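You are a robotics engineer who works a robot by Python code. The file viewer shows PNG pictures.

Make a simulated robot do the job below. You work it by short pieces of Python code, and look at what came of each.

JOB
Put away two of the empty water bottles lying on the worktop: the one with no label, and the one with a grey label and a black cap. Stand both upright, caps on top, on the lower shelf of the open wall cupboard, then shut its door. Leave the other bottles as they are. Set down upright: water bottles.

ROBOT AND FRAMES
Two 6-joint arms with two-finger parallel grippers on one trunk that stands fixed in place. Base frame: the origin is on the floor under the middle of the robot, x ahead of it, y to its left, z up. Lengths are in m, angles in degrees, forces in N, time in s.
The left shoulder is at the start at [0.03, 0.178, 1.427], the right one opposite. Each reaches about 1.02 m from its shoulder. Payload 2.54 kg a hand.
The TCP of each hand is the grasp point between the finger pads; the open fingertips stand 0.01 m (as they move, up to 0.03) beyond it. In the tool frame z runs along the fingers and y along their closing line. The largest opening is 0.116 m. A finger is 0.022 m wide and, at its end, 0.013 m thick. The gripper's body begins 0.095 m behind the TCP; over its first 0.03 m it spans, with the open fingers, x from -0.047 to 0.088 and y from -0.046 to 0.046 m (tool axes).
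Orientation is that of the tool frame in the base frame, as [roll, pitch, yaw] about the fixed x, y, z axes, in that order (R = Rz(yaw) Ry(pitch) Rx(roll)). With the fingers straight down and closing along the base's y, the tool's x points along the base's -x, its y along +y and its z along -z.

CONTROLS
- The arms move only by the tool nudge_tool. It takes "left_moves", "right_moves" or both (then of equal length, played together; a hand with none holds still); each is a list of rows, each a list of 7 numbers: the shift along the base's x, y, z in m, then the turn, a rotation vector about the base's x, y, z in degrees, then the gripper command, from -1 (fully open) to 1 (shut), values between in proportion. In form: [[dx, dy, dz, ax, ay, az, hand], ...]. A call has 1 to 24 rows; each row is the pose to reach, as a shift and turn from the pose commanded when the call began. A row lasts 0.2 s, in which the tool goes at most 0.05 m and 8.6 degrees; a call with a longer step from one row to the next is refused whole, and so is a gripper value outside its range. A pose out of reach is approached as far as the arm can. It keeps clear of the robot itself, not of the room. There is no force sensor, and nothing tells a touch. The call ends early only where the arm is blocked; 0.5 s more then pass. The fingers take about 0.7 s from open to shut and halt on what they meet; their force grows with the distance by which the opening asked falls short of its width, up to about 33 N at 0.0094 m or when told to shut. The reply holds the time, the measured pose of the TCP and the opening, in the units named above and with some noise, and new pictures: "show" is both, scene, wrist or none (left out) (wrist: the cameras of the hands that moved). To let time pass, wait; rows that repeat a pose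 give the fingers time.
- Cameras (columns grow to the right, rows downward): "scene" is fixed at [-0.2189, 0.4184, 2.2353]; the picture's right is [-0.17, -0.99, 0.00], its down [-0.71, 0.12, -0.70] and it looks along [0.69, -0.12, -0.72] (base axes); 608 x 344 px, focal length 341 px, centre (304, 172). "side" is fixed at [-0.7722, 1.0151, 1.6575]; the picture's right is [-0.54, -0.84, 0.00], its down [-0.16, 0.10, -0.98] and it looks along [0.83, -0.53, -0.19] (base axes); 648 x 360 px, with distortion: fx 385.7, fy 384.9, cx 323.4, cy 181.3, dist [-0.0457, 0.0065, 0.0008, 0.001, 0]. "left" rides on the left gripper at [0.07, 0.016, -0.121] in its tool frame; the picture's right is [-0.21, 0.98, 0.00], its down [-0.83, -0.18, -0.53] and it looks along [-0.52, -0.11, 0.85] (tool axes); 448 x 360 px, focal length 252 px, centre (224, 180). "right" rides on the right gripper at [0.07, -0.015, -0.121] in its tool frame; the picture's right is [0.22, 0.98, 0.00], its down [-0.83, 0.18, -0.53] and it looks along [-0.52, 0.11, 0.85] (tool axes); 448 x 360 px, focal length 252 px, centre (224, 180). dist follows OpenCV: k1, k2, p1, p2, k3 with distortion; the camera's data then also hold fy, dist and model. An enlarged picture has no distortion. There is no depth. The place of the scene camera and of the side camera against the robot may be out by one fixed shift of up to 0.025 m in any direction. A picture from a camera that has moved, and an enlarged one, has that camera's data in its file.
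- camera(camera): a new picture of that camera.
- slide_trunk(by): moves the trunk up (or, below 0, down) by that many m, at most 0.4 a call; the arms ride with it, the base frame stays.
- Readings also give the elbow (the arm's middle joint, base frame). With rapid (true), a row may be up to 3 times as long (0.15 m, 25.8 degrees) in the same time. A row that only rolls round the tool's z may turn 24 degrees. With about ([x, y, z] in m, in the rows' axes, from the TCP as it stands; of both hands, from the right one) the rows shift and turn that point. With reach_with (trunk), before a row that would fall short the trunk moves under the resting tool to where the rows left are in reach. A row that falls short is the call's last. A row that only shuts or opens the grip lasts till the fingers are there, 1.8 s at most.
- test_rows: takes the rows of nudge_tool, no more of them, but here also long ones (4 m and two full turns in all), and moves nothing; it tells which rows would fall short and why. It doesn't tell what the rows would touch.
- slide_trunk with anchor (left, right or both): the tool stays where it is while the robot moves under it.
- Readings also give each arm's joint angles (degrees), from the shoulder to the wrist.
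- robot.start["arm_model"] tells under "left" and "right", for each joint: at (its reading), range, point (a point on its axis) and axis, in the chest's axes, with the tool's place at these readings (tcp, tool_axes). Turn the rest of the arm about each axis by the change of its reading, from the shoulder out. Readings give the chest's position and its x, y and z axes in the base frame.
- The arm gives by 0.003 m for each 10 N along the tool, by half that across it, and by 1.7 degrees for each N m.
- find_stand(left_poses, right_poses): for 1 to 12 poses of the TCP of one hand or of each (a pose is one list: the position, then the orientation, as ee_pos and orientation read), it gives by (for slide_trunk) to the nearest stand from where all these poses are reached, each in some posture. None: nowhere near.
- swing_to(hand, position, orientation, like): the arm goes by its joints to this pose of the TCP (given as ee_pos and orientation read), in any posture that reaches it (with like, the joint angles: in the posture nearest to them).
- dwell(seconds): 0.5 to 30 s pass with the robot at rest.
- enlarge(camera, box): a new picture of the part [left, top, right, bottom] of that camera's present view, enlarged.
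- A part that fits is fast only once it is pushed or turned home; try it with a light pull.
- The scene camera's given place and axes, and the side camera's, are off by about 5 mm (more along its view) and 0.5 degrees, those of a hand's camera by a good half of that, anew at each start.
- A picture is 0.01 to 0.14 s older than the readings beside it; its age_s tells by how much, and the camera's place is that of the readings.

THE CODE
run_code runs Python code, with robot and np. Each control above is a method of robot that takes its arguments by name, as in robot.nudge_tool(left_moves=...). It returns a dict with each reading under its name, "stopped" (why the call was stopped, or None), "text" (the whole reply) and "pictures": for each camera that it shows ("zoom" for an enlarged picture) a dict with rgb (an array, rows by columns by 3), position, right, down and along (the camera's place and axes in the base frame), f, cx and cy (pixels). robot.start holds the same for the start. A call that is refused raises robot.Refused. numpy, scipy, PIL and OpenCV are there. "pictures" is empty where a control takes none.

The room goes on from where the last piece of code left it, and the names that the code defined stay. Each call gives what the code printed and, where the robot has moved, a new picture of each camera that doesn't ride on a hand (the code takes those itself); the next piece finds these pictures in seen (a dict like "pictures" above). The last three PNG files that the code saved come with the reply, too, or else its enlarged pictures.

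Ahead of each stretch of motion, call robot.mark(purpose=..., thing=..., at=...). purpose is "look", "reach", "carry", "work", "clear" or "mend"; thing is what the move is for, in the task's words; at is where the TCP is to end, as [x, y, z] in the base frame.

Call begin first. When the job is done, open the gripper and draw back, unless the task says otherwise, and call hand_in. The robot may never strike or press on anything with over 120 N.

Request:
begin()

```text
The code runs in /workdir/runs/start0.
clock: 0.0
left_ee_pos: [0.2387, 0.3592, 1.7613]
left_orientation: [-179.9, -0.2, 179.9]
left_grip_width: 0.116
left_joint angles: [41.2, -9.1, 0.0, 44.7, 0.0, 90.0, -41.2]
left_elbow: [-0.0109, 0.14, 1.7772]
right_ee_pos: [0.3633, 0.0309, 1.7146]
right_orientation: [-180.0, 0.0, 180.0]
right_grip_width: 0.116
right_joint angles: [-32.2, 3.3, 0.0, 56.1, 0.0, 90.0, 32.2]
right_elbow: [0.0469, -0.1675, 1.7807]
trunk travel left (down, up): [-0.475, 0.065]
chest position: [0.0019, 0.001, 1.4257]
chest axes: [[1.0, 0.0004, -0.0014], [-0.0004, 1.0, -0.0008], [0.0014, 0.0008, 1.0]]
at 0 s; pictures: scene, side
```

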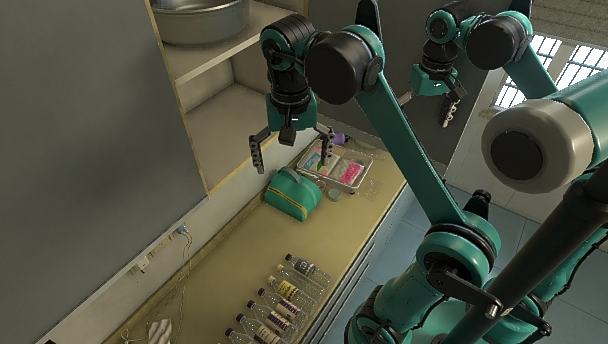

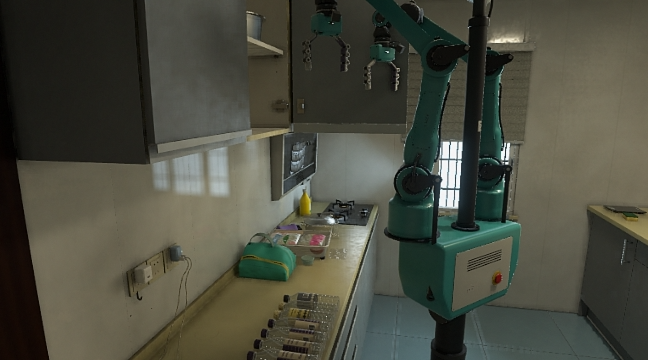

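```python
from PIL import Image
import json
print({k:(v if k not in('pictures',) else list(v.keys())) for k,v in robot.start.items() if k!='text'})
def save(p,name,scale=1):
    im=Image.fromarray(p['rgb'])
    if scale!=1: im=im.resize((int(im.width*scale),int(im.height*scale)),Image.LANCZOS)
    im.save(name)
r=robot.enlarge(camera='scene',box=[200,230,360,344]); z1=r['pictures']['zoom']; save(z1,'a.png')
print({k:v for k,v in z1.items() if k!='rgb'}, z1['rgb'].shape)
L0=robot.camera(camera='left')['pictures']['left']; save(L0,'b.png',2)
R0=robot.camera(camera='right')['pictures']['right']; save(R0,'c.png',2)
print({k:v for k,v in L0.items() if k!='rgb'})
```

```text
{'stopped': None, 'clock': 0.0, 'left_ee_pos': [0.2387, 0.3592, 1.7613], 'left_orientation': [-179.9, -0.2, 179.9], 'left_grip_width': 0.116, 'left_joint angles': [41.2, -9.1, 0.0, 44.7, 0.0, 90.0, -41.2], 'left_elbow': [-0.0109, 0.14, 1.7772], 'right_ee_pos': [0.3633, 0.0309, 1.7146], 'right_orientation': [-180.0, 0.0, 180.0], 'right_grip_width': 0.116, 'right_joint angles': [-32.2, 3.3, 0.0, 56.1, 0.0, 90.0, 32.2], 'right_elbow': [0.0469, -0.1675, 1.7807], 'trunk travel left (down, up)': [-0.475, 0.065], 'chest position': [0.0019, 0.001, 1.4257], 'chest axes': [[1.0, 0.0004, -0.0014], [-0.0004, 1.0, -0.0008], [0.0014, 0.0008, 1.0]], 'pictures': ['scene', 'right', 'left', 'side'], 'arm_model': {'left': {'at': [41.21, -9.11, 0.0, 44.71, 0.01, 89.98, -41.18], 'range': [[-129.0, 129.0], [-52.0, 84.0], [0.0, 0.0], [28.0, 167.0], [-164.0, 164.0], [-115.0, 115.0], [-172.0, 172.0]], 'point': [[0.0282, 0.1771, -0.1623], [0.028, 0.177, 0.0015], [0.0152, 0.1659, 0.1062], [-0.0147, 0.1398, 0.3505], [0.1578, 0.2909, 0.5829], [0.233, 0.3568, 0.583], [0.2331, 0.3569, 0.518]], 'axis': [[-0.0014, -0.0008, 1.0], [0.0, 0.0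, 0.0], [0.0, 0.0, 0.0], [0.0, 0.0, 0.0], [-0.7523, -0.6588, -0.0016], [-0.6588, 0.7523, -0.0005], [-0.0019, -0.0009, 1.0]], 'slides': [False, False, False, False, False, False, False], 'tcp': [0.2335, 0.357, 0.338], 'tool_axes': [[-1.0, -0.0004, -0.0019], [-0.0004, 1.0, 0.0009], [0.0019, 0.0009, -1.0]]}, 'right': {'at': [-32.2, 3.3, 0.0, 56.09, -0.02, 89.98, 32.17], 'range': [[-129.0, 129.0], [-52.0, 84.0], [0.0, 0.0], [28.0, 167.0], [-164.0, 164.0], [-115.0, 115.0], [-172.0, 172.0]], 'point': [[0.0282, -0.1791, -0.1625], [0.028, -0.1793, 0.0012], [0.033, -0.1761, 0.1071], [0.0447, -0.1687, 0.3543], [0.2737, -0.0245, 0.5368], [0.3583, 0.0288, 0.537], [0.3584, 0.0288, 0.472]], 'axis': [[0.0014, 0.0008, -1.0], [0.0, 0.0, 0.0], [0.0, 0.0, 0.0], [0.0, 0.0, 0.0], [0.8462, 0.5328, 0.0016], [-0.5328, 0.8462, -0.0004], [0.0019, 0.0008, -1.0]], 'slides': [False, False, False, False, False, False, False], 'tcp': [0.3588, 0.029, 0.292], 'tool_axes': [[-1.0, -0.0004, -0.0019], [-0.0004, 1.0, 0.0008], [0.0019, 0.0008, -1.0]]}}}
{'position': array([-0.2189,  0.4184,  2.2353]), 'right': array([-0.1682, -0.9858,  0.    ]), 'down': array([-0.7074,  0.1207, -0.6964]), 'along': array([ 0.6865, -0.1171, -0.7176]), 'f': 1027.9, 'cx': 376.4, 'cy': -175.0, 'age_s': 0.051} (344, 608, 3)
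{'position': array([0.1685, 0.3755, 1.8817]), 'right': array([ 0.2143,  0.9768, -0.0015]), 'down': array([ 0.8263, -0.1804,  0.5336]), 'along': array([ 0.5209, -0.1156, -0.8458]), 'f': 251.6, 'cx': 224.0, 'cy': 180.0, 'age_s': 0.036}
at 0 s; pictures: a.png, b.png, c.png
```

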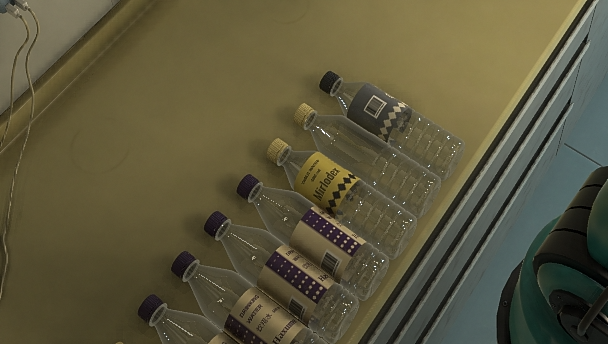

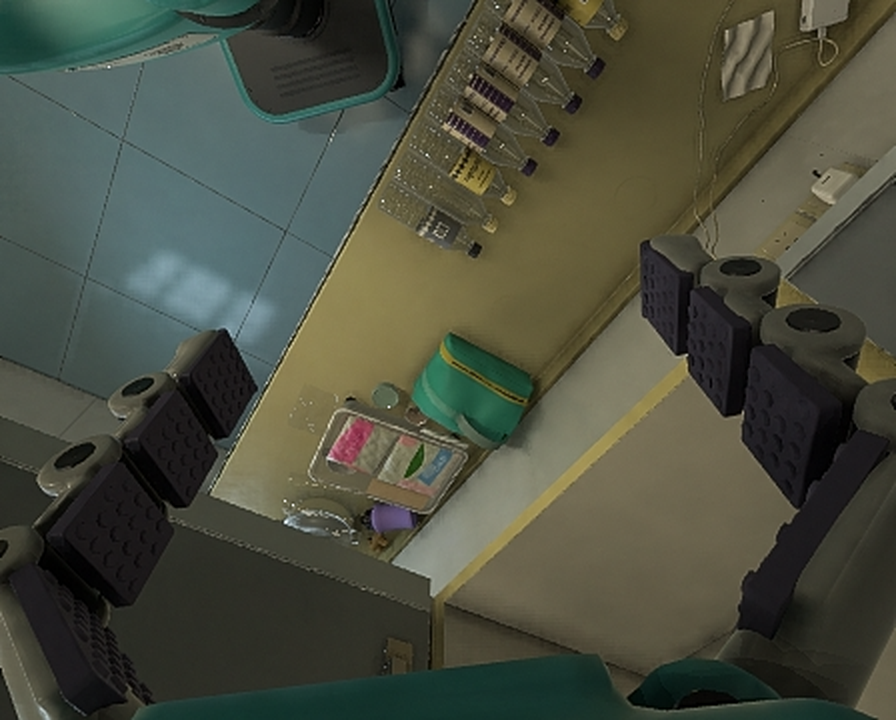

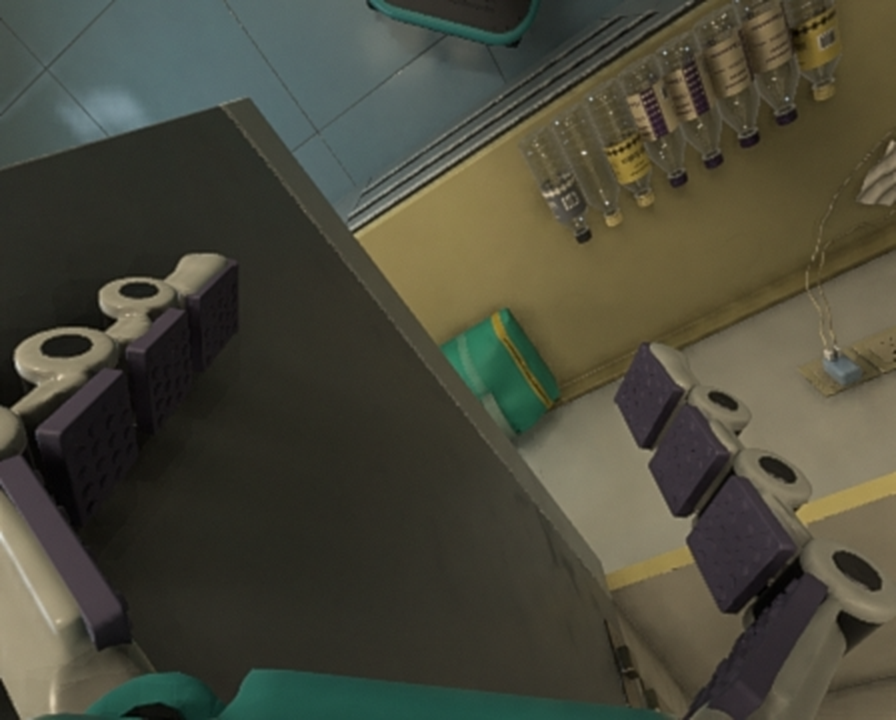

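```python
S0=robot.camera(camera='scene')['pictures']['scene']; D0=robot.camera(camera='side')['pictures']['side']
save(S0,'a.png',2); save(D0,'b.png',2)
print({k:v for k,v in D0.items() if k!='rgb'})
print({k:v for k,v in R0.items() if k!='rgb'})
```

```text
{'position': array([-0.7722,  1.0151,  1.6575]), 'right': array([-0.5353, -0.8447,  0.    ]), 'down': array([-0.1633,  0.1035, -0.9811]), 'along': array([ 0.8287, -0.5252, -0.1933]), 'f': 385.7, 'cx': 323.4, 'cy': 181.3, 'fy': 384.9, 'dist': array([-0.0457,  0.0065,  0.0008,  0.001 ,  0.    ]), 'model': 'radial', 'age_s': 0.066}
{'position': array([0.2941, 0.0165, 1.8369]), 'right': array([-2.171e-01,  9.761e-01,  1.000e-04]), 'down': array([0.8257, 0.1835, 0.5335]), 'along': array([ 0.5207,  0.1159, -0.8458]), 'f': 251.6, 'cx': 224.0, 'cy': 180.0, 'age_s': 0.046}
at 0 s; pictures: a.png, b.png
```

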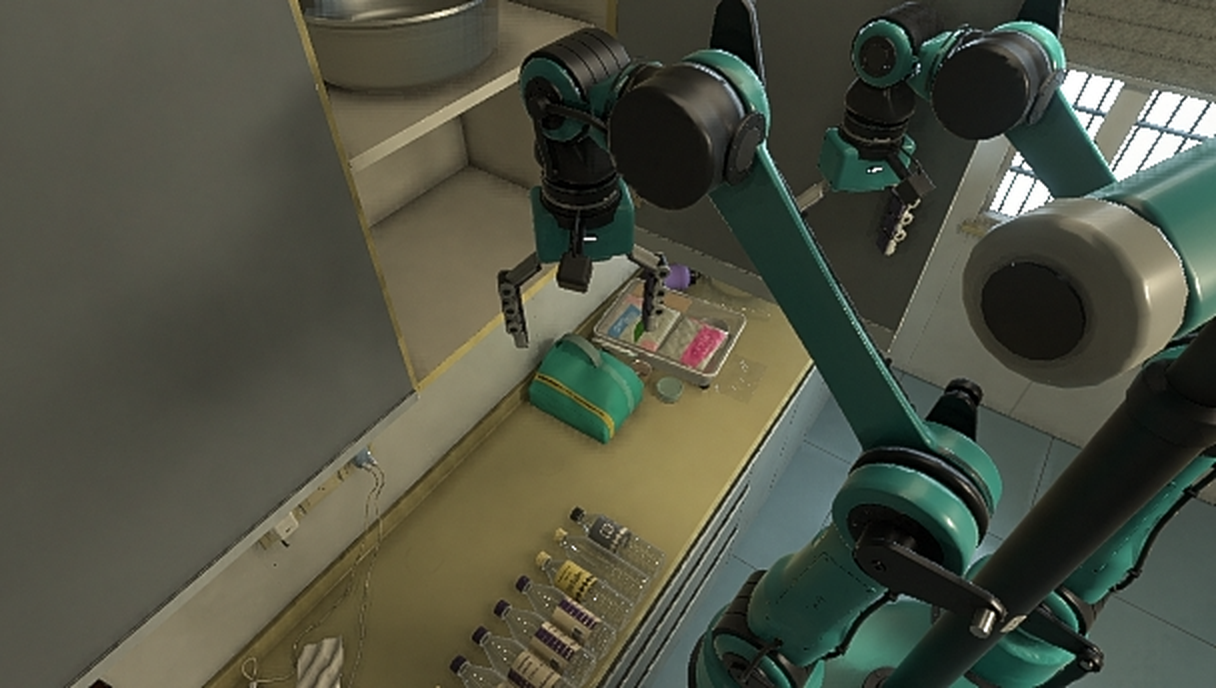

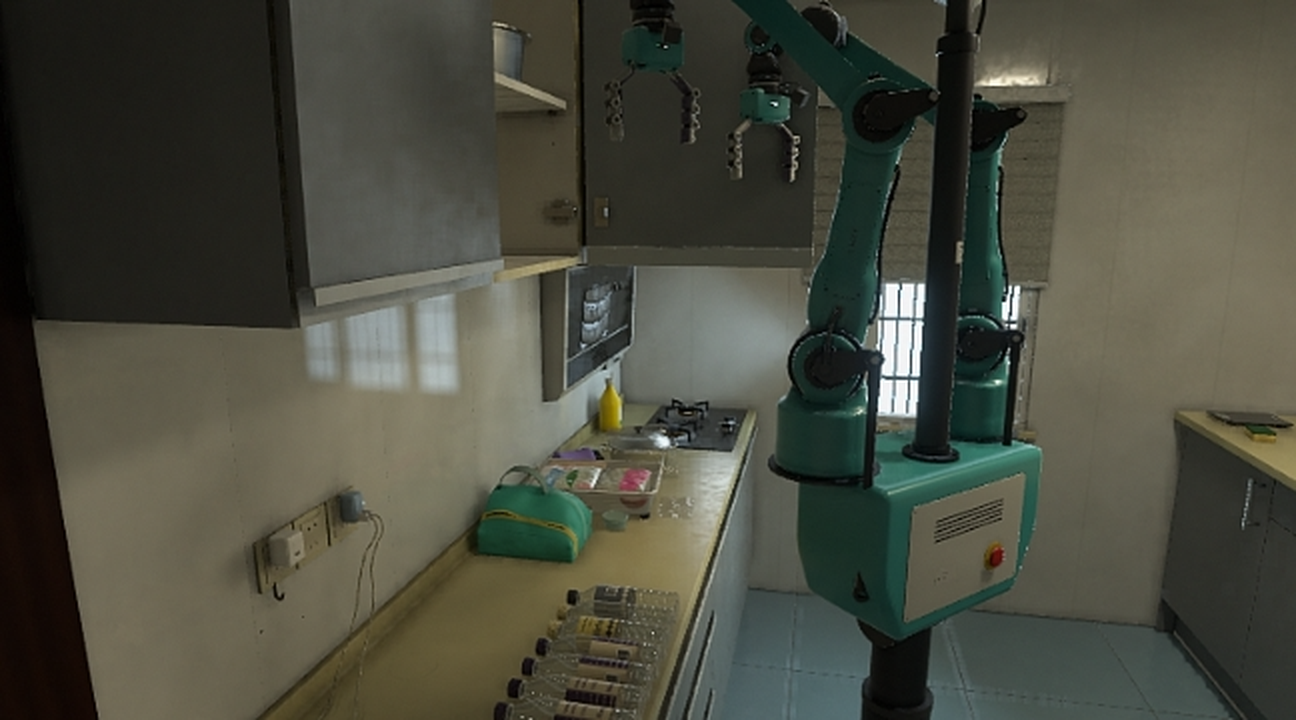

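```python
import cv2
def ray(p,u,v):
    if 'dist' in p and p['dist'] is not None and np.any(p['dist']):
        K=np.array([[p['f'],0,p['cx']],[0,p.get('fy',p['f']),p['cy']],[0,0,1]])
        x,y=cv2.undistortPoints(np.array([[[u,v]]],float),K,np.array(p['dist'],float))[0,0]
    else:
        x=(u-p['cx'])/p['f']; y=(v-p['cy'])/p.get('fy',p['f'])
    d=np.array(p['along'])+x*np.array(p['right'])+y*np.array(p['down'])
    return np.array(p['position'],float),d/np.linalg.norm(d)
def proj(p,X):
    d=np.array(X,float)-np.array(p['position'])
    z=d@np.array(p['along']); x=d@np.array(p['right'])/z; y=d@np.array(p['down'])/z
    if 'dist' in p and p['dist'] is not None and np.any(p['dist']):
        k1,k2,p1,p2,k3=p['dist']; r2=x*x+y*y; s=1+k1*r2+k2*r2*r2+k3*r2**3
        x,y=x*s+2*p1*x*y+p2*(r2+2*x*x), y*s+p1*(r2+2*y*y)+2*p2*x*y
    return np.array([p['cx']+p['f']*x,p['cy']+p.get('fy',p['f'])*y])
def tri(*obs):
    A=np.zeros((3,3));b=np.zeros(3);rs=[ray(*o) for o in obs]
    for o,d in rs:
        M=np.eye(3)-np.outer(d,d);A+=M;b+=M@o
    X=np.linalg.solve(A,b)
    return X,[round(float(np.linalg.norm(np.cross(X-o,d))),4) for o,d in rs]
def onz(p,u,v,z):
    o,d=ray(p,u,v); return o+d*(z-o[2])/d[2]
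np.set_printoptions(precision=4,suppress=True)
def zoom(cam,box,name=None,scale=2):
    p=robot.enlarge(camera=cam,box=box)['pictures']['zoom']
    if name: save(p,name,scale)
    return p
zs=zoom('scene',[250,240,352,298],'a.png')
zl=zoom('left',[180,60,280,140],'b.png')
zr=zoom('right',[245,40,345,130],'c.png')
print(zs['rgb'].shape,zl['rgb'].shape,zr['rgb'].shape)
```

```text
(344, 608, 3) (360, 448, 3) (360, 448, 3)
at 0 s; pictures: a.png, b.png, c.png
```

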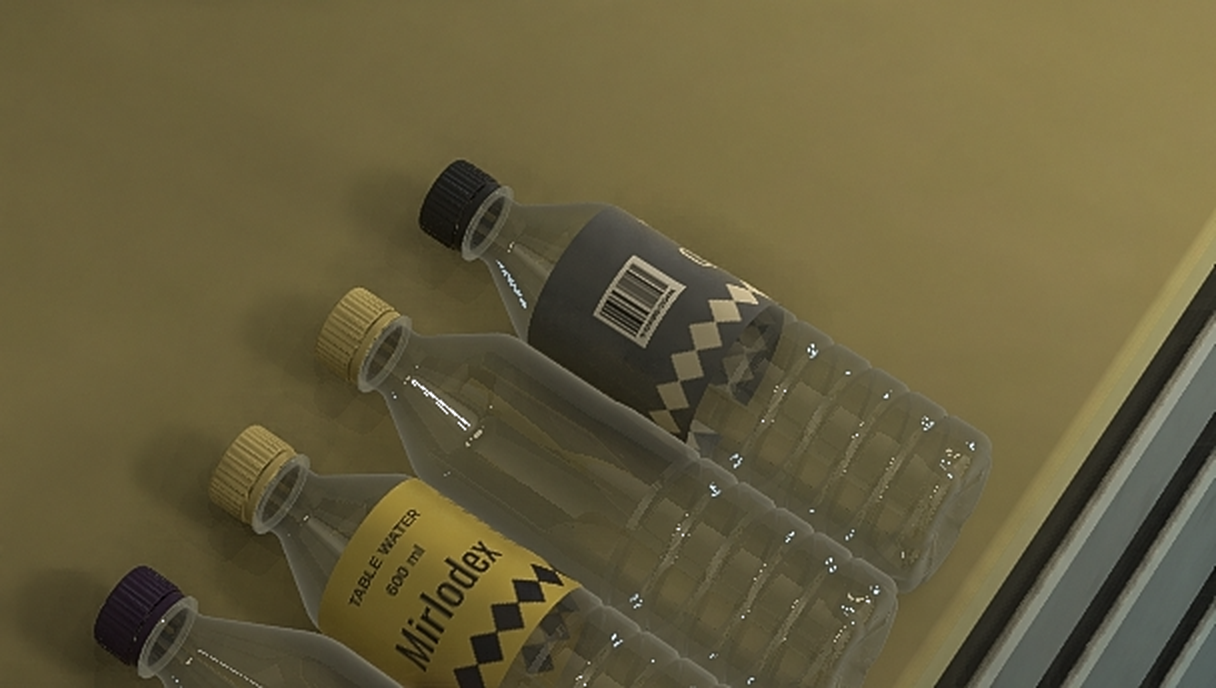

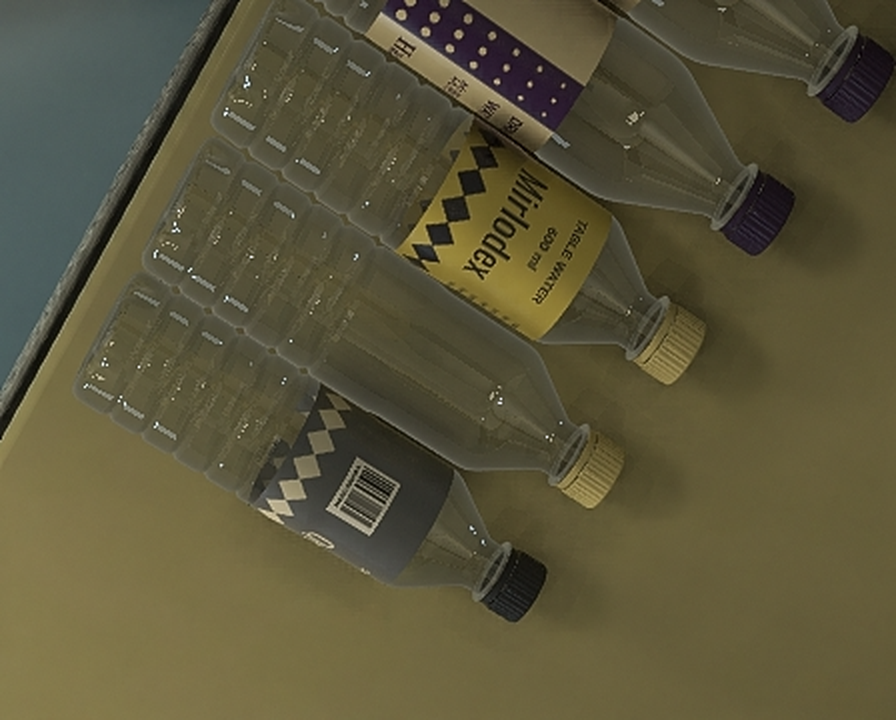

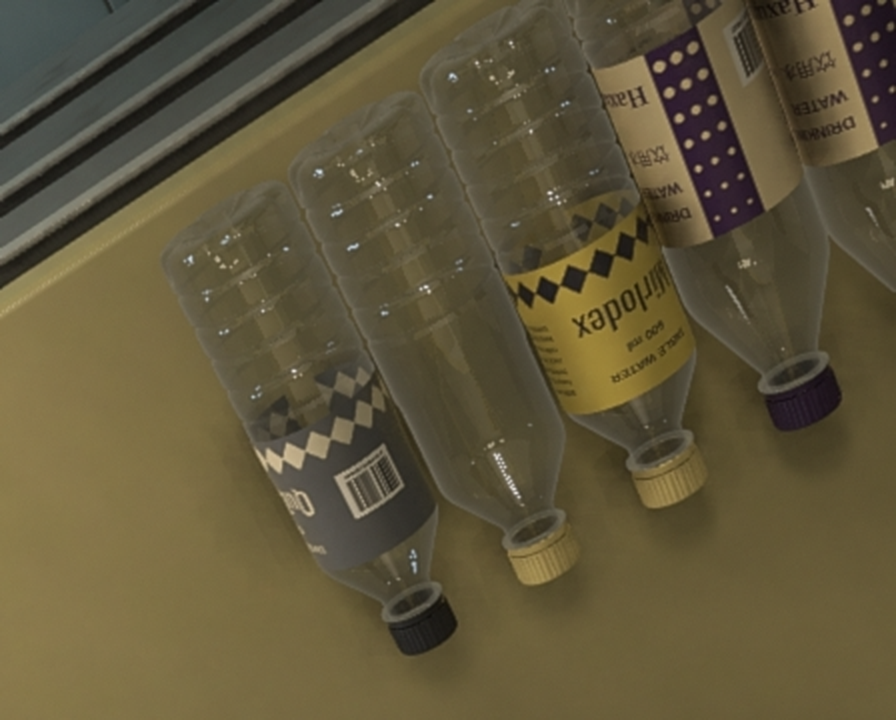

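```python
def h(p,u,v): return (p,u/2,v/2)
pts={'g':[(487,223),(492,573),(413,603)],'n':[(384,353),(570,456),(535,532)],'y':[(280,493),(648,328),(660,454)],'p':[(168,637),(735,197),(794,376)]}
for k,(a,b,c) in pts.items():
    print(k,tri(h(zs,*a),h(zl,*b),h(zr,*c)),tri(h(zl,*b),h(zr,*c)))
print('barcode',tri(h(zs,640,300),h(zl,364,496),h(zr,370,482)),tri(h(zl,364,496),h(zr,370,482)))
print('gbase',tri(h(zs,945,505),h(zl,112,338),h(zr,222,215)),tri(h(zl,112,338),h(zr,222,215)))
print('nbase',tri(h(zl,182,200),h(zr,353,128)))
c1=zoom('scene',[160,0,330,210],'a.png')
c2=zoom('side',[230,0,420,150],'b.png')
c3=zoom('left',[180,130,448,360],'c.png')
```

```text
g (array([0.5378, 0.3404, 0.8869]), [0.0149, 0.0124, 0.0072]) (array([0.5404, 0.3416, 0.8557]), [0.0044, 0.0044])
n (array([0.4926, 0.3847, 0.8864]), [0.0146, 0.0127, 0.0072]) (array([0.4942, 0.3874, 0.8544]), [0.0048, 0.0048])
y (array([0.4455, 0.4275, 0.8861]), [0.0145, 0.0133, 0.0073]) (array([0.446 , 0.4316, 0.853 ]), [0.0055, 0.0055])
p (array([0.3995, 0.4713, 0.888 ]), [0.0138, 0.0131, 0.0072]) (array([0.3988, 0.4769, 0.8551]), [0.0056, 0.0056])
barcode (array([0.4816, 0.2926, 0.916 ]), [0.0147, 0.0129, 0.0077]) (array([0.4837, 0.293 , 0.8814]), [0.0046, 0.0046])
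gbase (array([0.3941, 0.199 , 0.9007]), [0.0152, 0.0115, 0.0108]) (array([0.3945, 0.1961, 0.8554]), [0.0015, 0.0015])
nbase (array([0.347 , 0.242 , 0.8515]), [0.0031, 0.0031])
at 0 s; pictures: a.png, b.png, c.png
```

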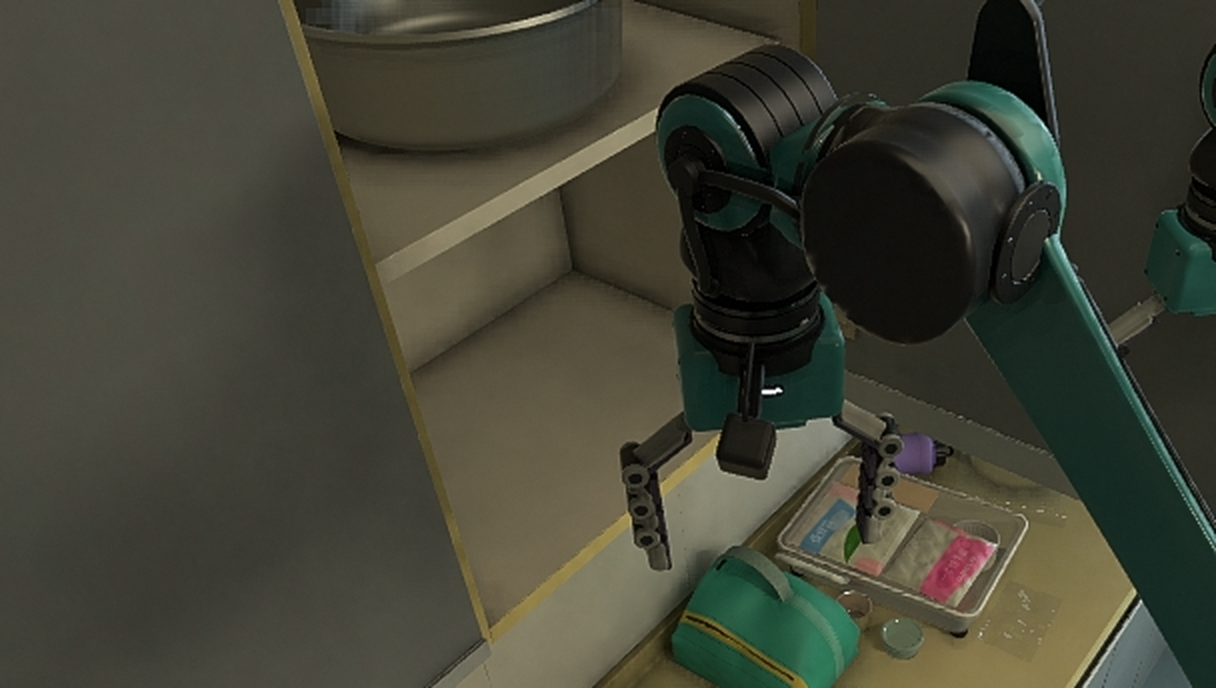

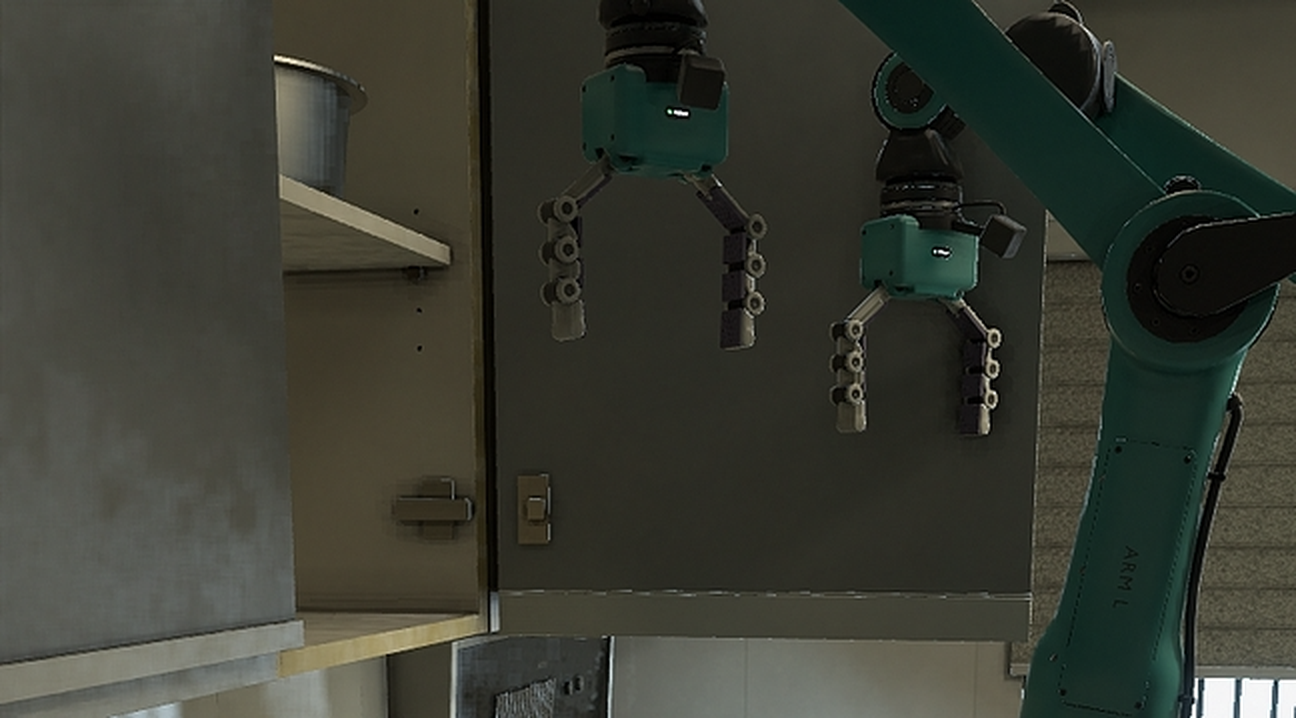

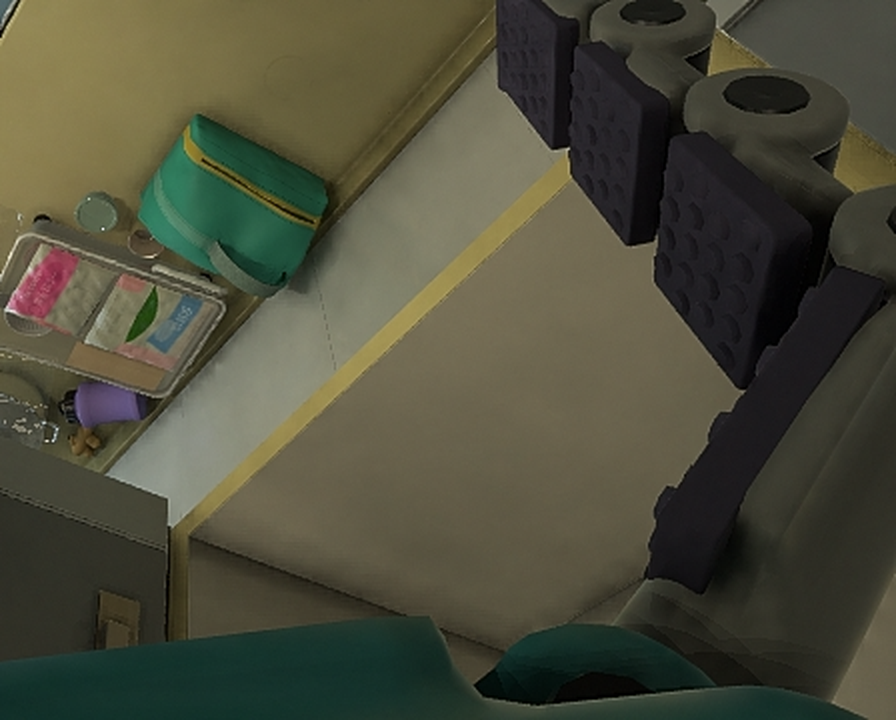

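```python
d1=zoom('side',[250,280,358,340],'a.png')
d2=zoom('right',[60,30,330,330],'b.png')
d3=zoom('scene',[380,60,480,190],'c.png')
```

```text
at 0 s; pictures: a.png, b.png, c.png
```

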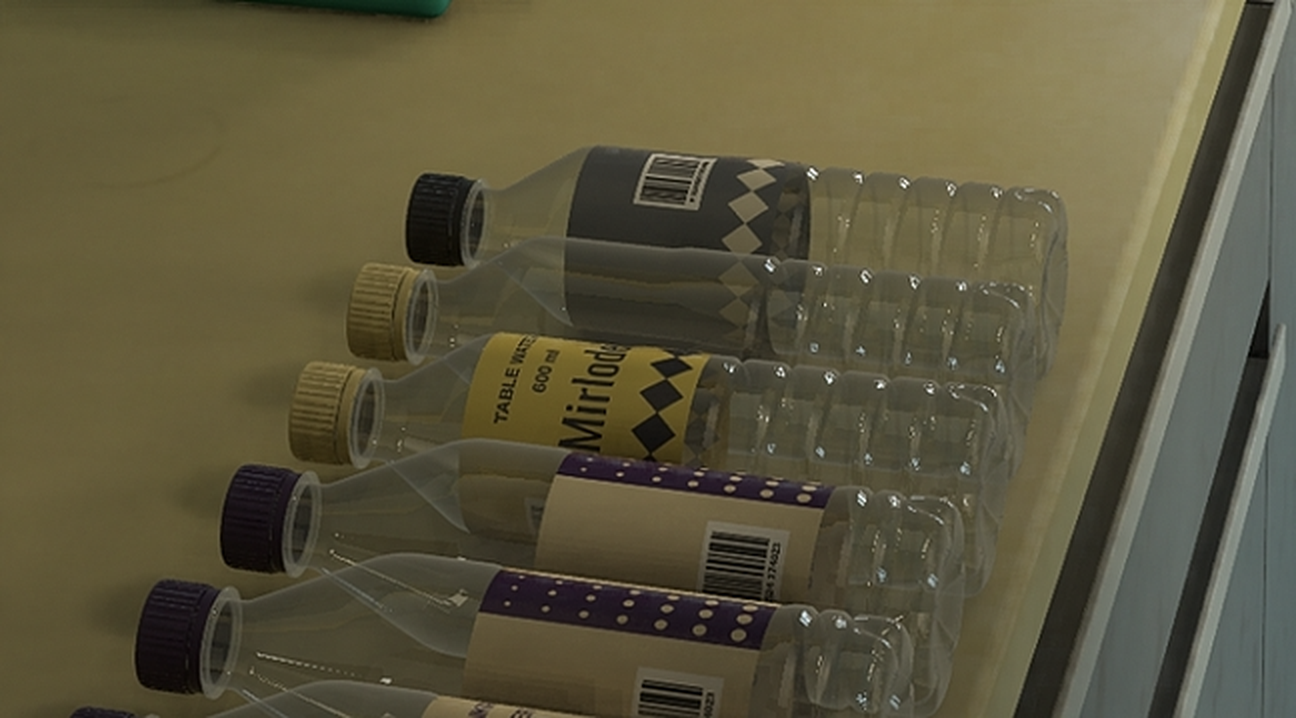

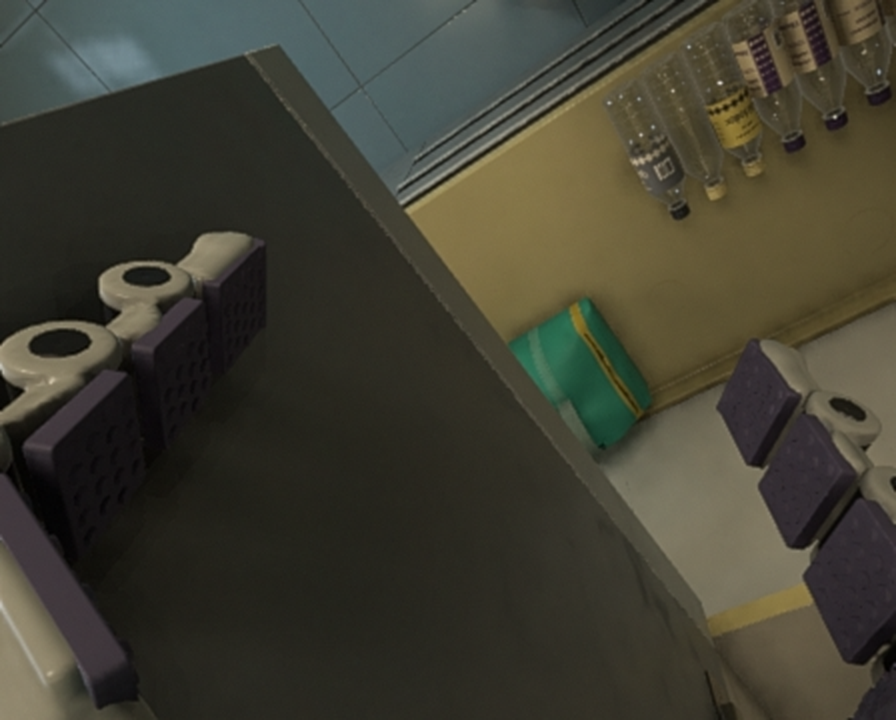

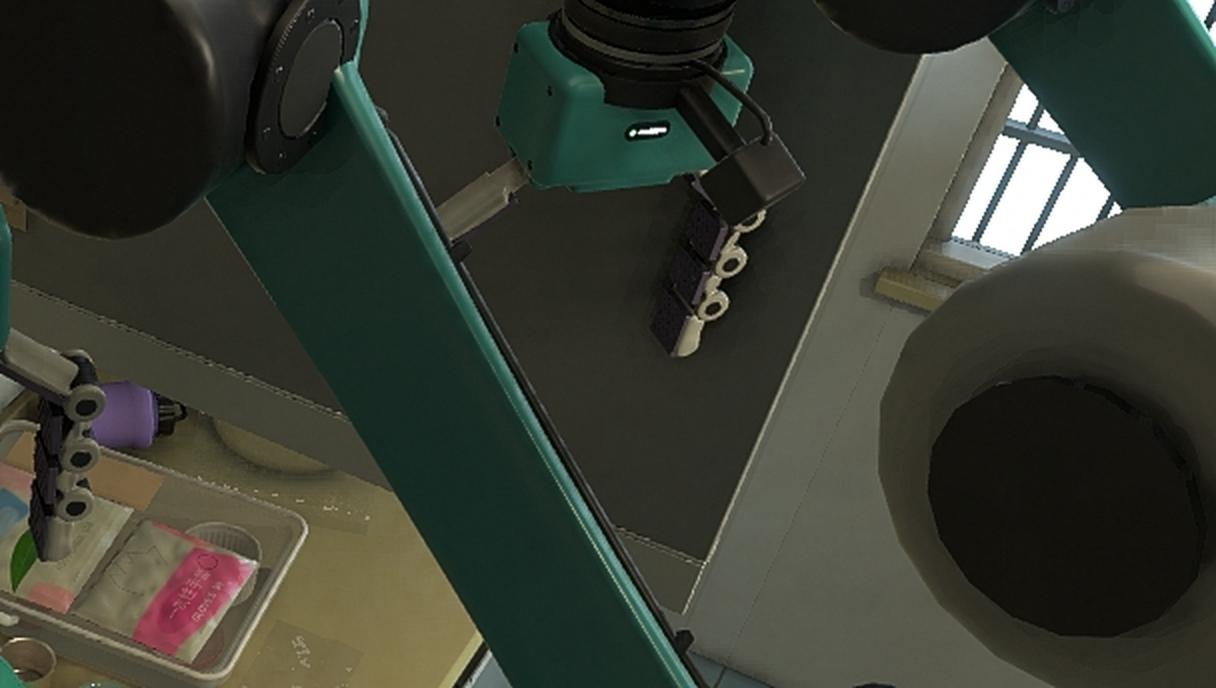

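```python
e1=zoom('right',[260,250,448,360],'a.png')
e2=zoom('left',[330,60,448,180],'b.png')
e3=zoom('scene',[110,170,260,290],'c.png')
```

```text
at 0 s; pictures: a.png, b.png, c.png
```

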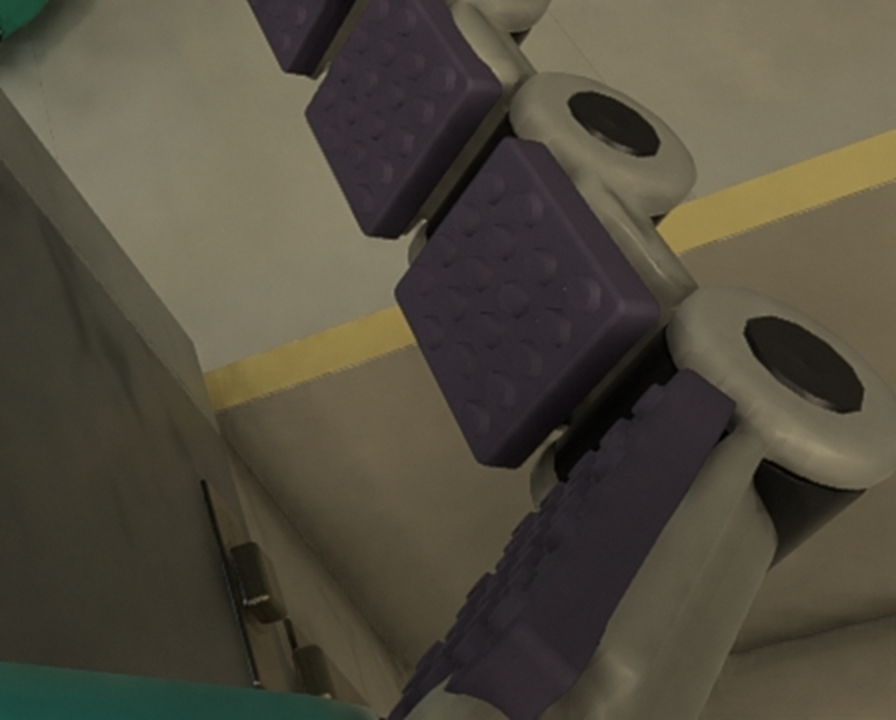

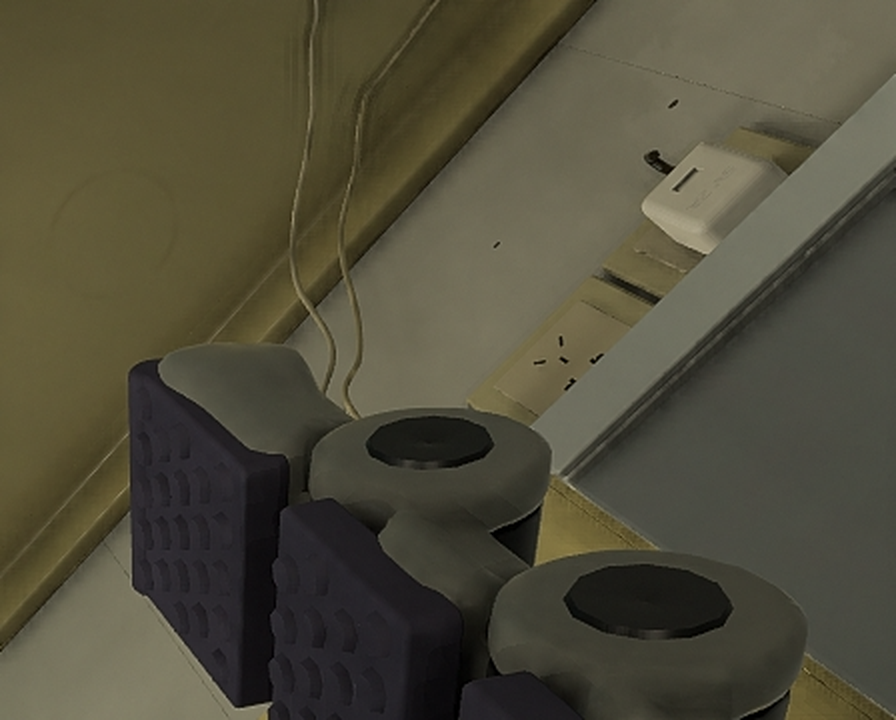

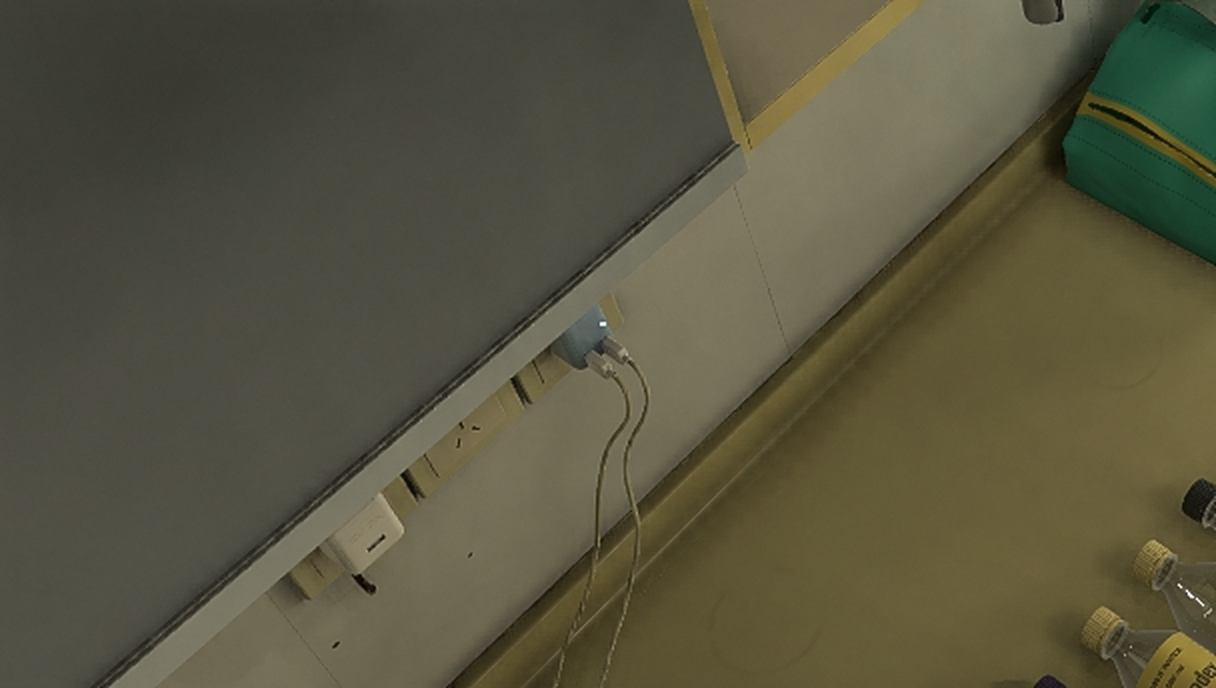

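```python
f1=zoom('side',[90,235,234,330],'a.png')
f2=zoom('right',[368,130,448,210],'b.png')
f3=zoom('side',[110,100,300,190],'c.png')
```

```text
at 0 s; pictures: a.png, b.png, c.png
```

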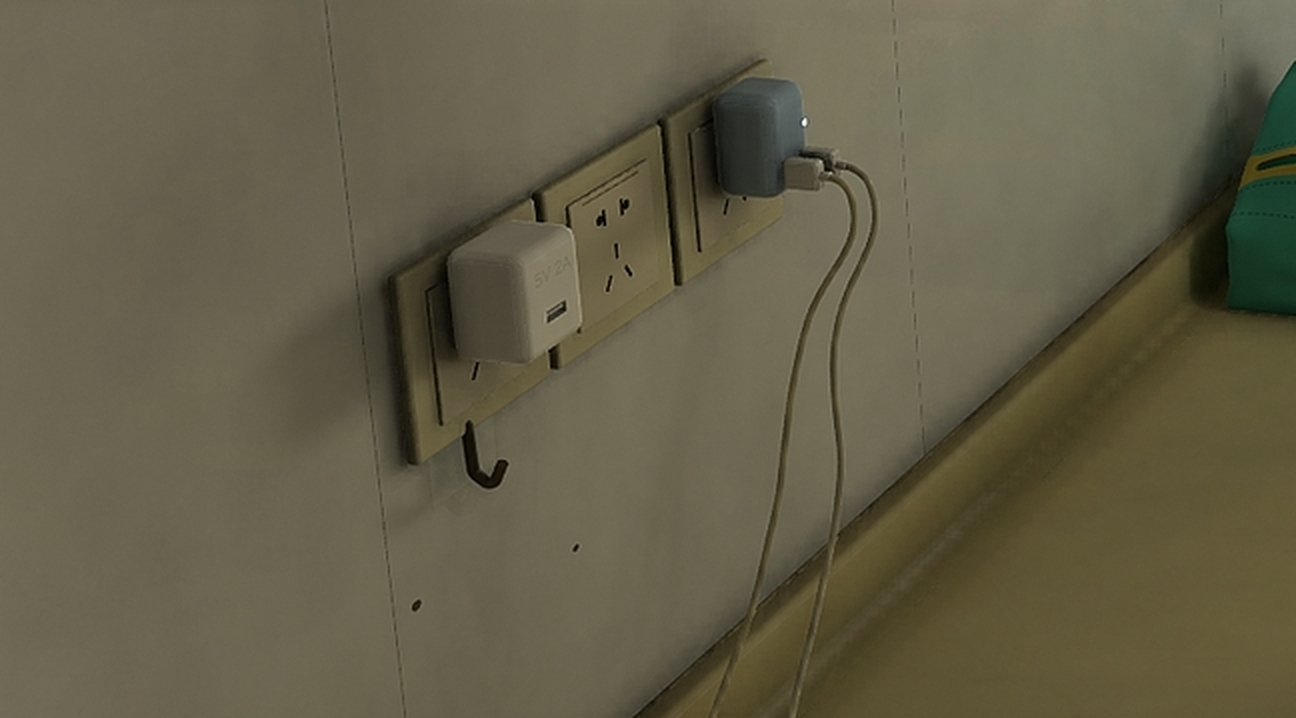

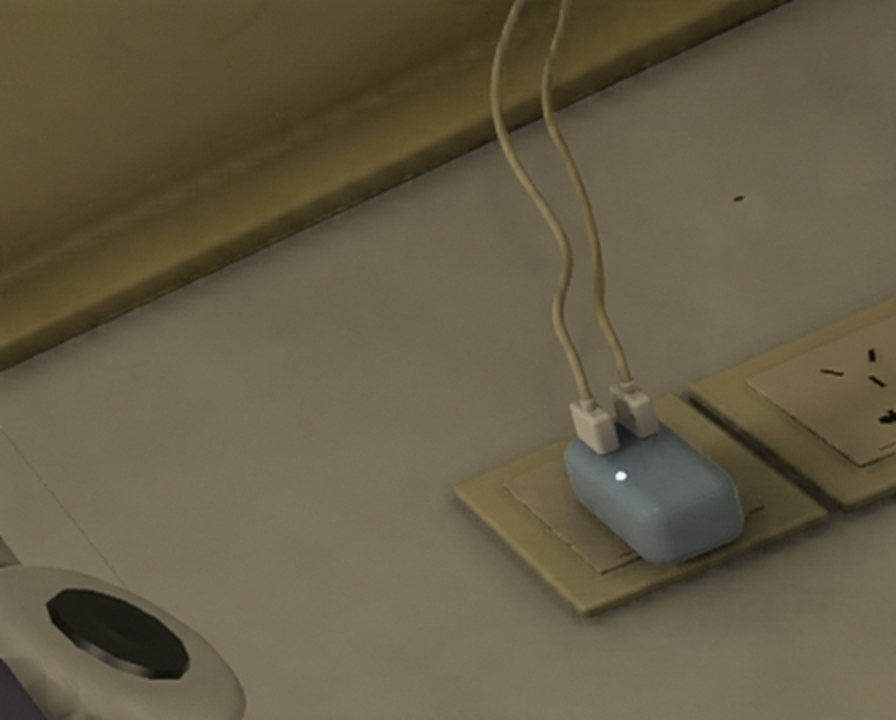

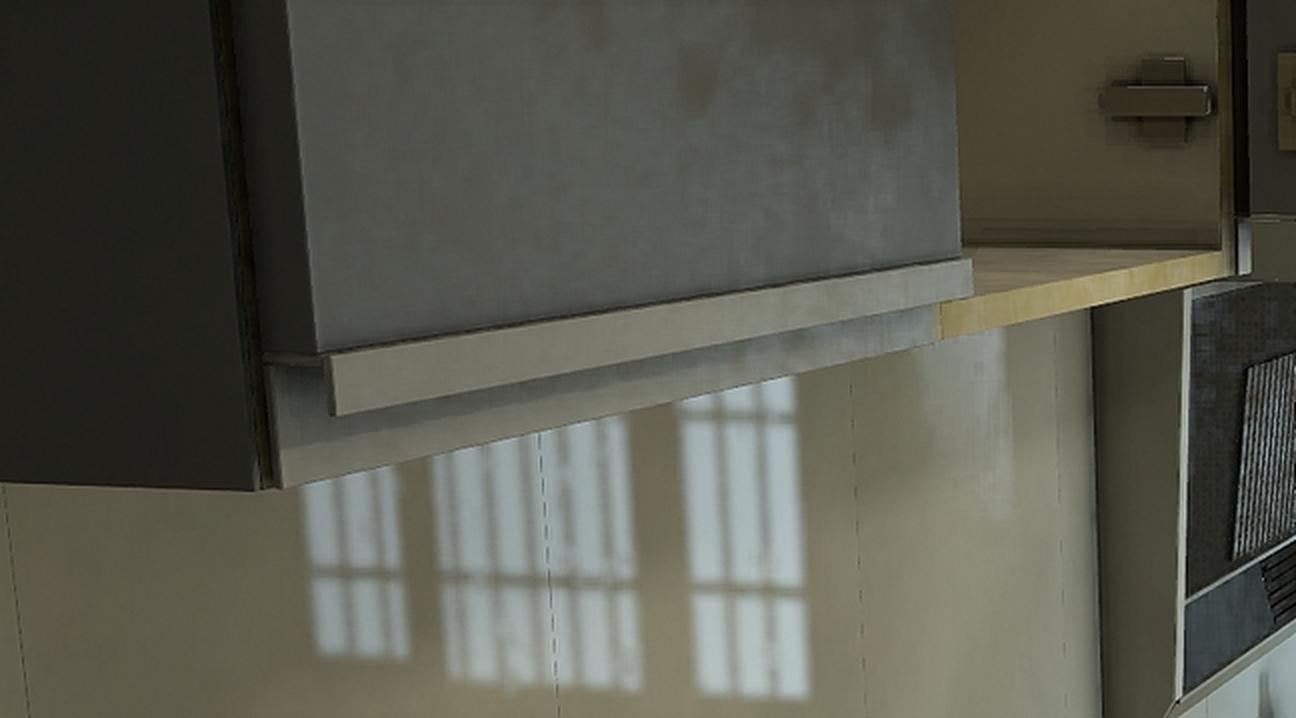

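```python
from scipy.spatial.transform import Rotation as Rot
from scipy.optimize import least_squares
def Rm(o): return Rot.from_euler('xyz',o,degrees=True).as_matrix()
camof={}
for p in (zs,z1,c1,d3,e3,S0): camof[id(p)]='scene'
for p in (c2,d1,f1,f3,D0): camof[id(p)]='side'
for p in (zl,c3,e2,L0): camof[id(p)]='left'
for p in (zr,d2,e1,f2,R0): camof[id(p)]='right'
LM={'g':[(zs,487,223),(zl,492,573),(zr,413,603),(d1,473,222)],
'n':[(zs,384,353),(zl,570,456),(zr,535,532),(d1,421,314)],
'y':[(zs,280,493),(zl,648,328),(zr,660,454),(d1,365,416)],
'p':[(zs,168,637),(zl,735,197),(zr,794,376),(d1,301,523)],
'bar':[(zs,640,301),(zl,364,496),(zr,370,482),(d1,675,181)],
's1':[(e3,470,554),(e2,497,245),(f1,576,548),(f2,739,199)],
's2':[(e3,336,645),(e2,673,103),(f1,417,605)],
'led':[(e3,603,324),(f1,804,122),(f2,621,476)],
'usb':[(e3,376,543),(e2,685,180),(f1,556,312)],
'shelfRF':[(c3,189,535),(e1,215,413),(c2,478,614)],
'doorFB':[(d2,279,44),(c2,1029,641),(d3,684,612)],
'doorFS':[(d2,246,55),(c2,1031,594),(d3,703,563)],
'doorHB':[(c3,168,498),(c2,498,633),(e1,192,342)],
'ldoor':[(e2,556,477),(e3,742,146),(f3,972,259)]}
st=robot.start
def tip(hand,s): return np.array(st[hand+'_ee_pos'])+Rm(st[hand+'_orientation'])@np.array([0,s*0.0645,0.01])
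KN=[(tip('left',1),c2,568,338),(tip('left',-1),c2,738,347),(tip('right',1),c2,851,431),(tip('right',-1),c2,976,433),(tip('left',1),c1,661,565),(tip('left',-1),c1,868,539),(tip('right',-1),d3,676,345)]
cams=['scene','side','left','right']
def adj(p,cam,x):
    i=cams.index(cam); q=dict(p); R=Rot.from_rotvec(x[6*i+3:6*i+6]).as_matrix()
    q['position']=np.array(p['position'])+x[6*i:6*i+3]+(x[24:27] if i<2 else 0)
    for k in('right','down','along'): q[k]=R@np.array(p[k])
    return q
names=list(LM)
X0=np.array([tri(*[h(*o) for o in LM[k]])[0] for k in names])
def res(x,show=False):
    r=[]
    for i in range(4):
        r+=list(x[6*i:6*i+3]/(0.005 if i<2 else 0.003)); r+=list(x[6*i+3:6*i+6]/np.radians(0.5 if i<2 else 0.3))
    r+=list(x[24:27]/0.015)
    for j,k in enumerate(names):
        X=x[27+3*j:30+3*j]; es=[]
        for p,u,v in LM[k]:
            e=proj(adj(p,camof[id(p)],x),X)-np.array([u,v])/2; r+=list(e/1.0); es.append(e.round(1).tolist())
        if show: print(k,X,es)
    for X,p,u,v in KN:
        e=proj(adj(p,camof[id(p)],x),X)-np.array([u,v])/2; r+=list(e/2.5)
        if show: print('tip',e)
    return np.array(r)
sol=least_squares(res,np.r_[np.zeros(27),X0.ravel()],loss='soft_l1'); xc=sol.x
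res(xc,True); 
for i,c in enumerate(cams): print(c,xc[6*i:6*i+3],np.degrees(xc[6*i+3:6*i+6]))
print(xc[24:27])
PT={k:xc[27+3*j:30+3*j] for j,k in enumerate(names)}
```

```text
g [0.5435 0.3456 0.8513] [[-0.2, -0.2], [0.5, -0.7], [-0.3, 0.5], [0.7, 0.0]]
n [0.4963 0.3908 0.852 ] [[0.2, -0.2], [-0.2, -0.5], [-0.2, -0.1], [-0.6, -0.1]]
y [0.448  0.435  0.8519] [[0.2, -0.1], [0.2, 0.4], [0.2, -0.4], [-0.0, 0.1]]
p [0.4006 0.4802 0.8533] [[-0.4, -0.2], [-0.1, 0.2], [-0.2, -0.7], [-0.0, -0.0]]
bar [0.4861 0.2962 0.8792] [[-0.1, 0.3], [-0.2, 0.1], [-0.0, 0.3], [-0.0, -0.1]]
s1 [0.5306 0.8765 0.9705] [[0.2, 0.4], [-0.4, -0.0], [-0.2, -0.0], [0.2, 0.3]]
s2 [0.4594 0.9466 1.0003] [[-0.0, 0.2], [0.2, 0.2], [0.1, 0.0]]
led [0.5972 0.75   1.1285] [[0.1, 0.0], [0.0, 0.1], [0.1, 0.1]]
usb [0.46   0.8826 1.1174] [[0.1, 0.1], [0.2, 0.1], [0.1, 0.0]]
shelfRF [0.6852 0.2608 1.5519] [[0.3, -0.2], [-0.2, -0.0], [0.1, -0.5]]
doorFB [ 0.3404 -0.0806  1.5372] [[-0.2, 0.2], [-0.1, -0.5], [-0.1, 0.6]]
doorFS [ 0.341  -0.0804  1.575 ] [[0.4, -0.0], [-0.5, 0.3], [0.9, -0.3]]
doorHB [0.6676 0.2492 1.534 ] [[0.3, 0.6], [0.5, 0.4], [0.1, -0.1]]
ldoor [0.348  0.5629 1.5747] [[-0.2, -0.0], [-0.2, 0.0], [-0.2, -0.2]]
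tip [0.3975 0.6863]
tip [-0.2572  0.5852]
tip [0.8442 0.5664]
tip [0.0213 1.1672]
tip [-0.93   -2.4028]
tip [ 0.1561 -2.3095]
tip [-1.0154  1.0338]
scene [-0.0052  0.0003  0.0021] [ 0.1324  0.4577 -0.1231]
side [ 0.003  -0.0004 -0.0021] [0.0994 0.3826 0.083 ]
left [ 0.0039  0.0011 -0.0012] [ 0.217  -0.1546 -0.0461]
right [ 0.0002  0.     -0.0004] [0.0368 0.1371 0.1399]
[-0.0116 -0.0005 -0.0003]
at 0 s; pictures: none, as the robot has not moved
```

```python
def A(p,cam=None): return adj(p,cam or camof[id(p)],xc)
def H(p,u,v,cam=None): return (A(p,cam),u/2,v/2)
zsft=1.552
P=[onz(*H(c3,189,535),zsft),onz(*H(c3,570,178),zsft),onz(*H(e1,215,413),zsft),onz(*H(e1,896,207),zsft),onz(*H(e3,748,128),zsft),onz(*H(e3,893,0),zsft)]
print(np.array(P))
for i in (0,2,4):
    d=P[i]-P[i+1]; print(np.degrees(np.arctan2(d[1],d[0])))
d=P[0]-P[4]; print(np.degrees(np.arctan2(d[1],d[0])))
# worktop edge
for p,a,b in ((zl,(0,440),(237,0)),(zr,(0,290),(455,0)),(d1,(1245,0),(1030,718))):
    q=[onz(*H(p,*w),0.82) for w in (a,b)]; d=q[0]-q[1]; print(q,np.degrees(np.arctan2(d[1],d[0])))
```

```text
[[0.6853 0.2604 1.552 ]
 [0.4292 0.5143 1.552 ]
 [0.685  0.2608 1.552 ]
 [0.5245 0.4433 1.552 ]
 [0.3784 0.5652 1.552 ]
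 [0.4495 0.4971 1.552 ]]
-44.74857594079327
-48.651410182662815
136.17251689584901
-44.8101691668287
[array([0.4412, 0.1298, 0.82  ]), array([0.2825, 0.2865, 0.82  ])] -44.63094404903886
[array([0.4512, 0.1114, 0.82  ]), array([0.2906, 0.2775, 0.82  ])] -45.9753730343851
[array([ 0.5899, -0.0311,  0.82  ]), array([0.2363, 0.3151, 0.82  ])] -44.390786496921365
at 0 s; pictures: none, as the robot has not moved
```

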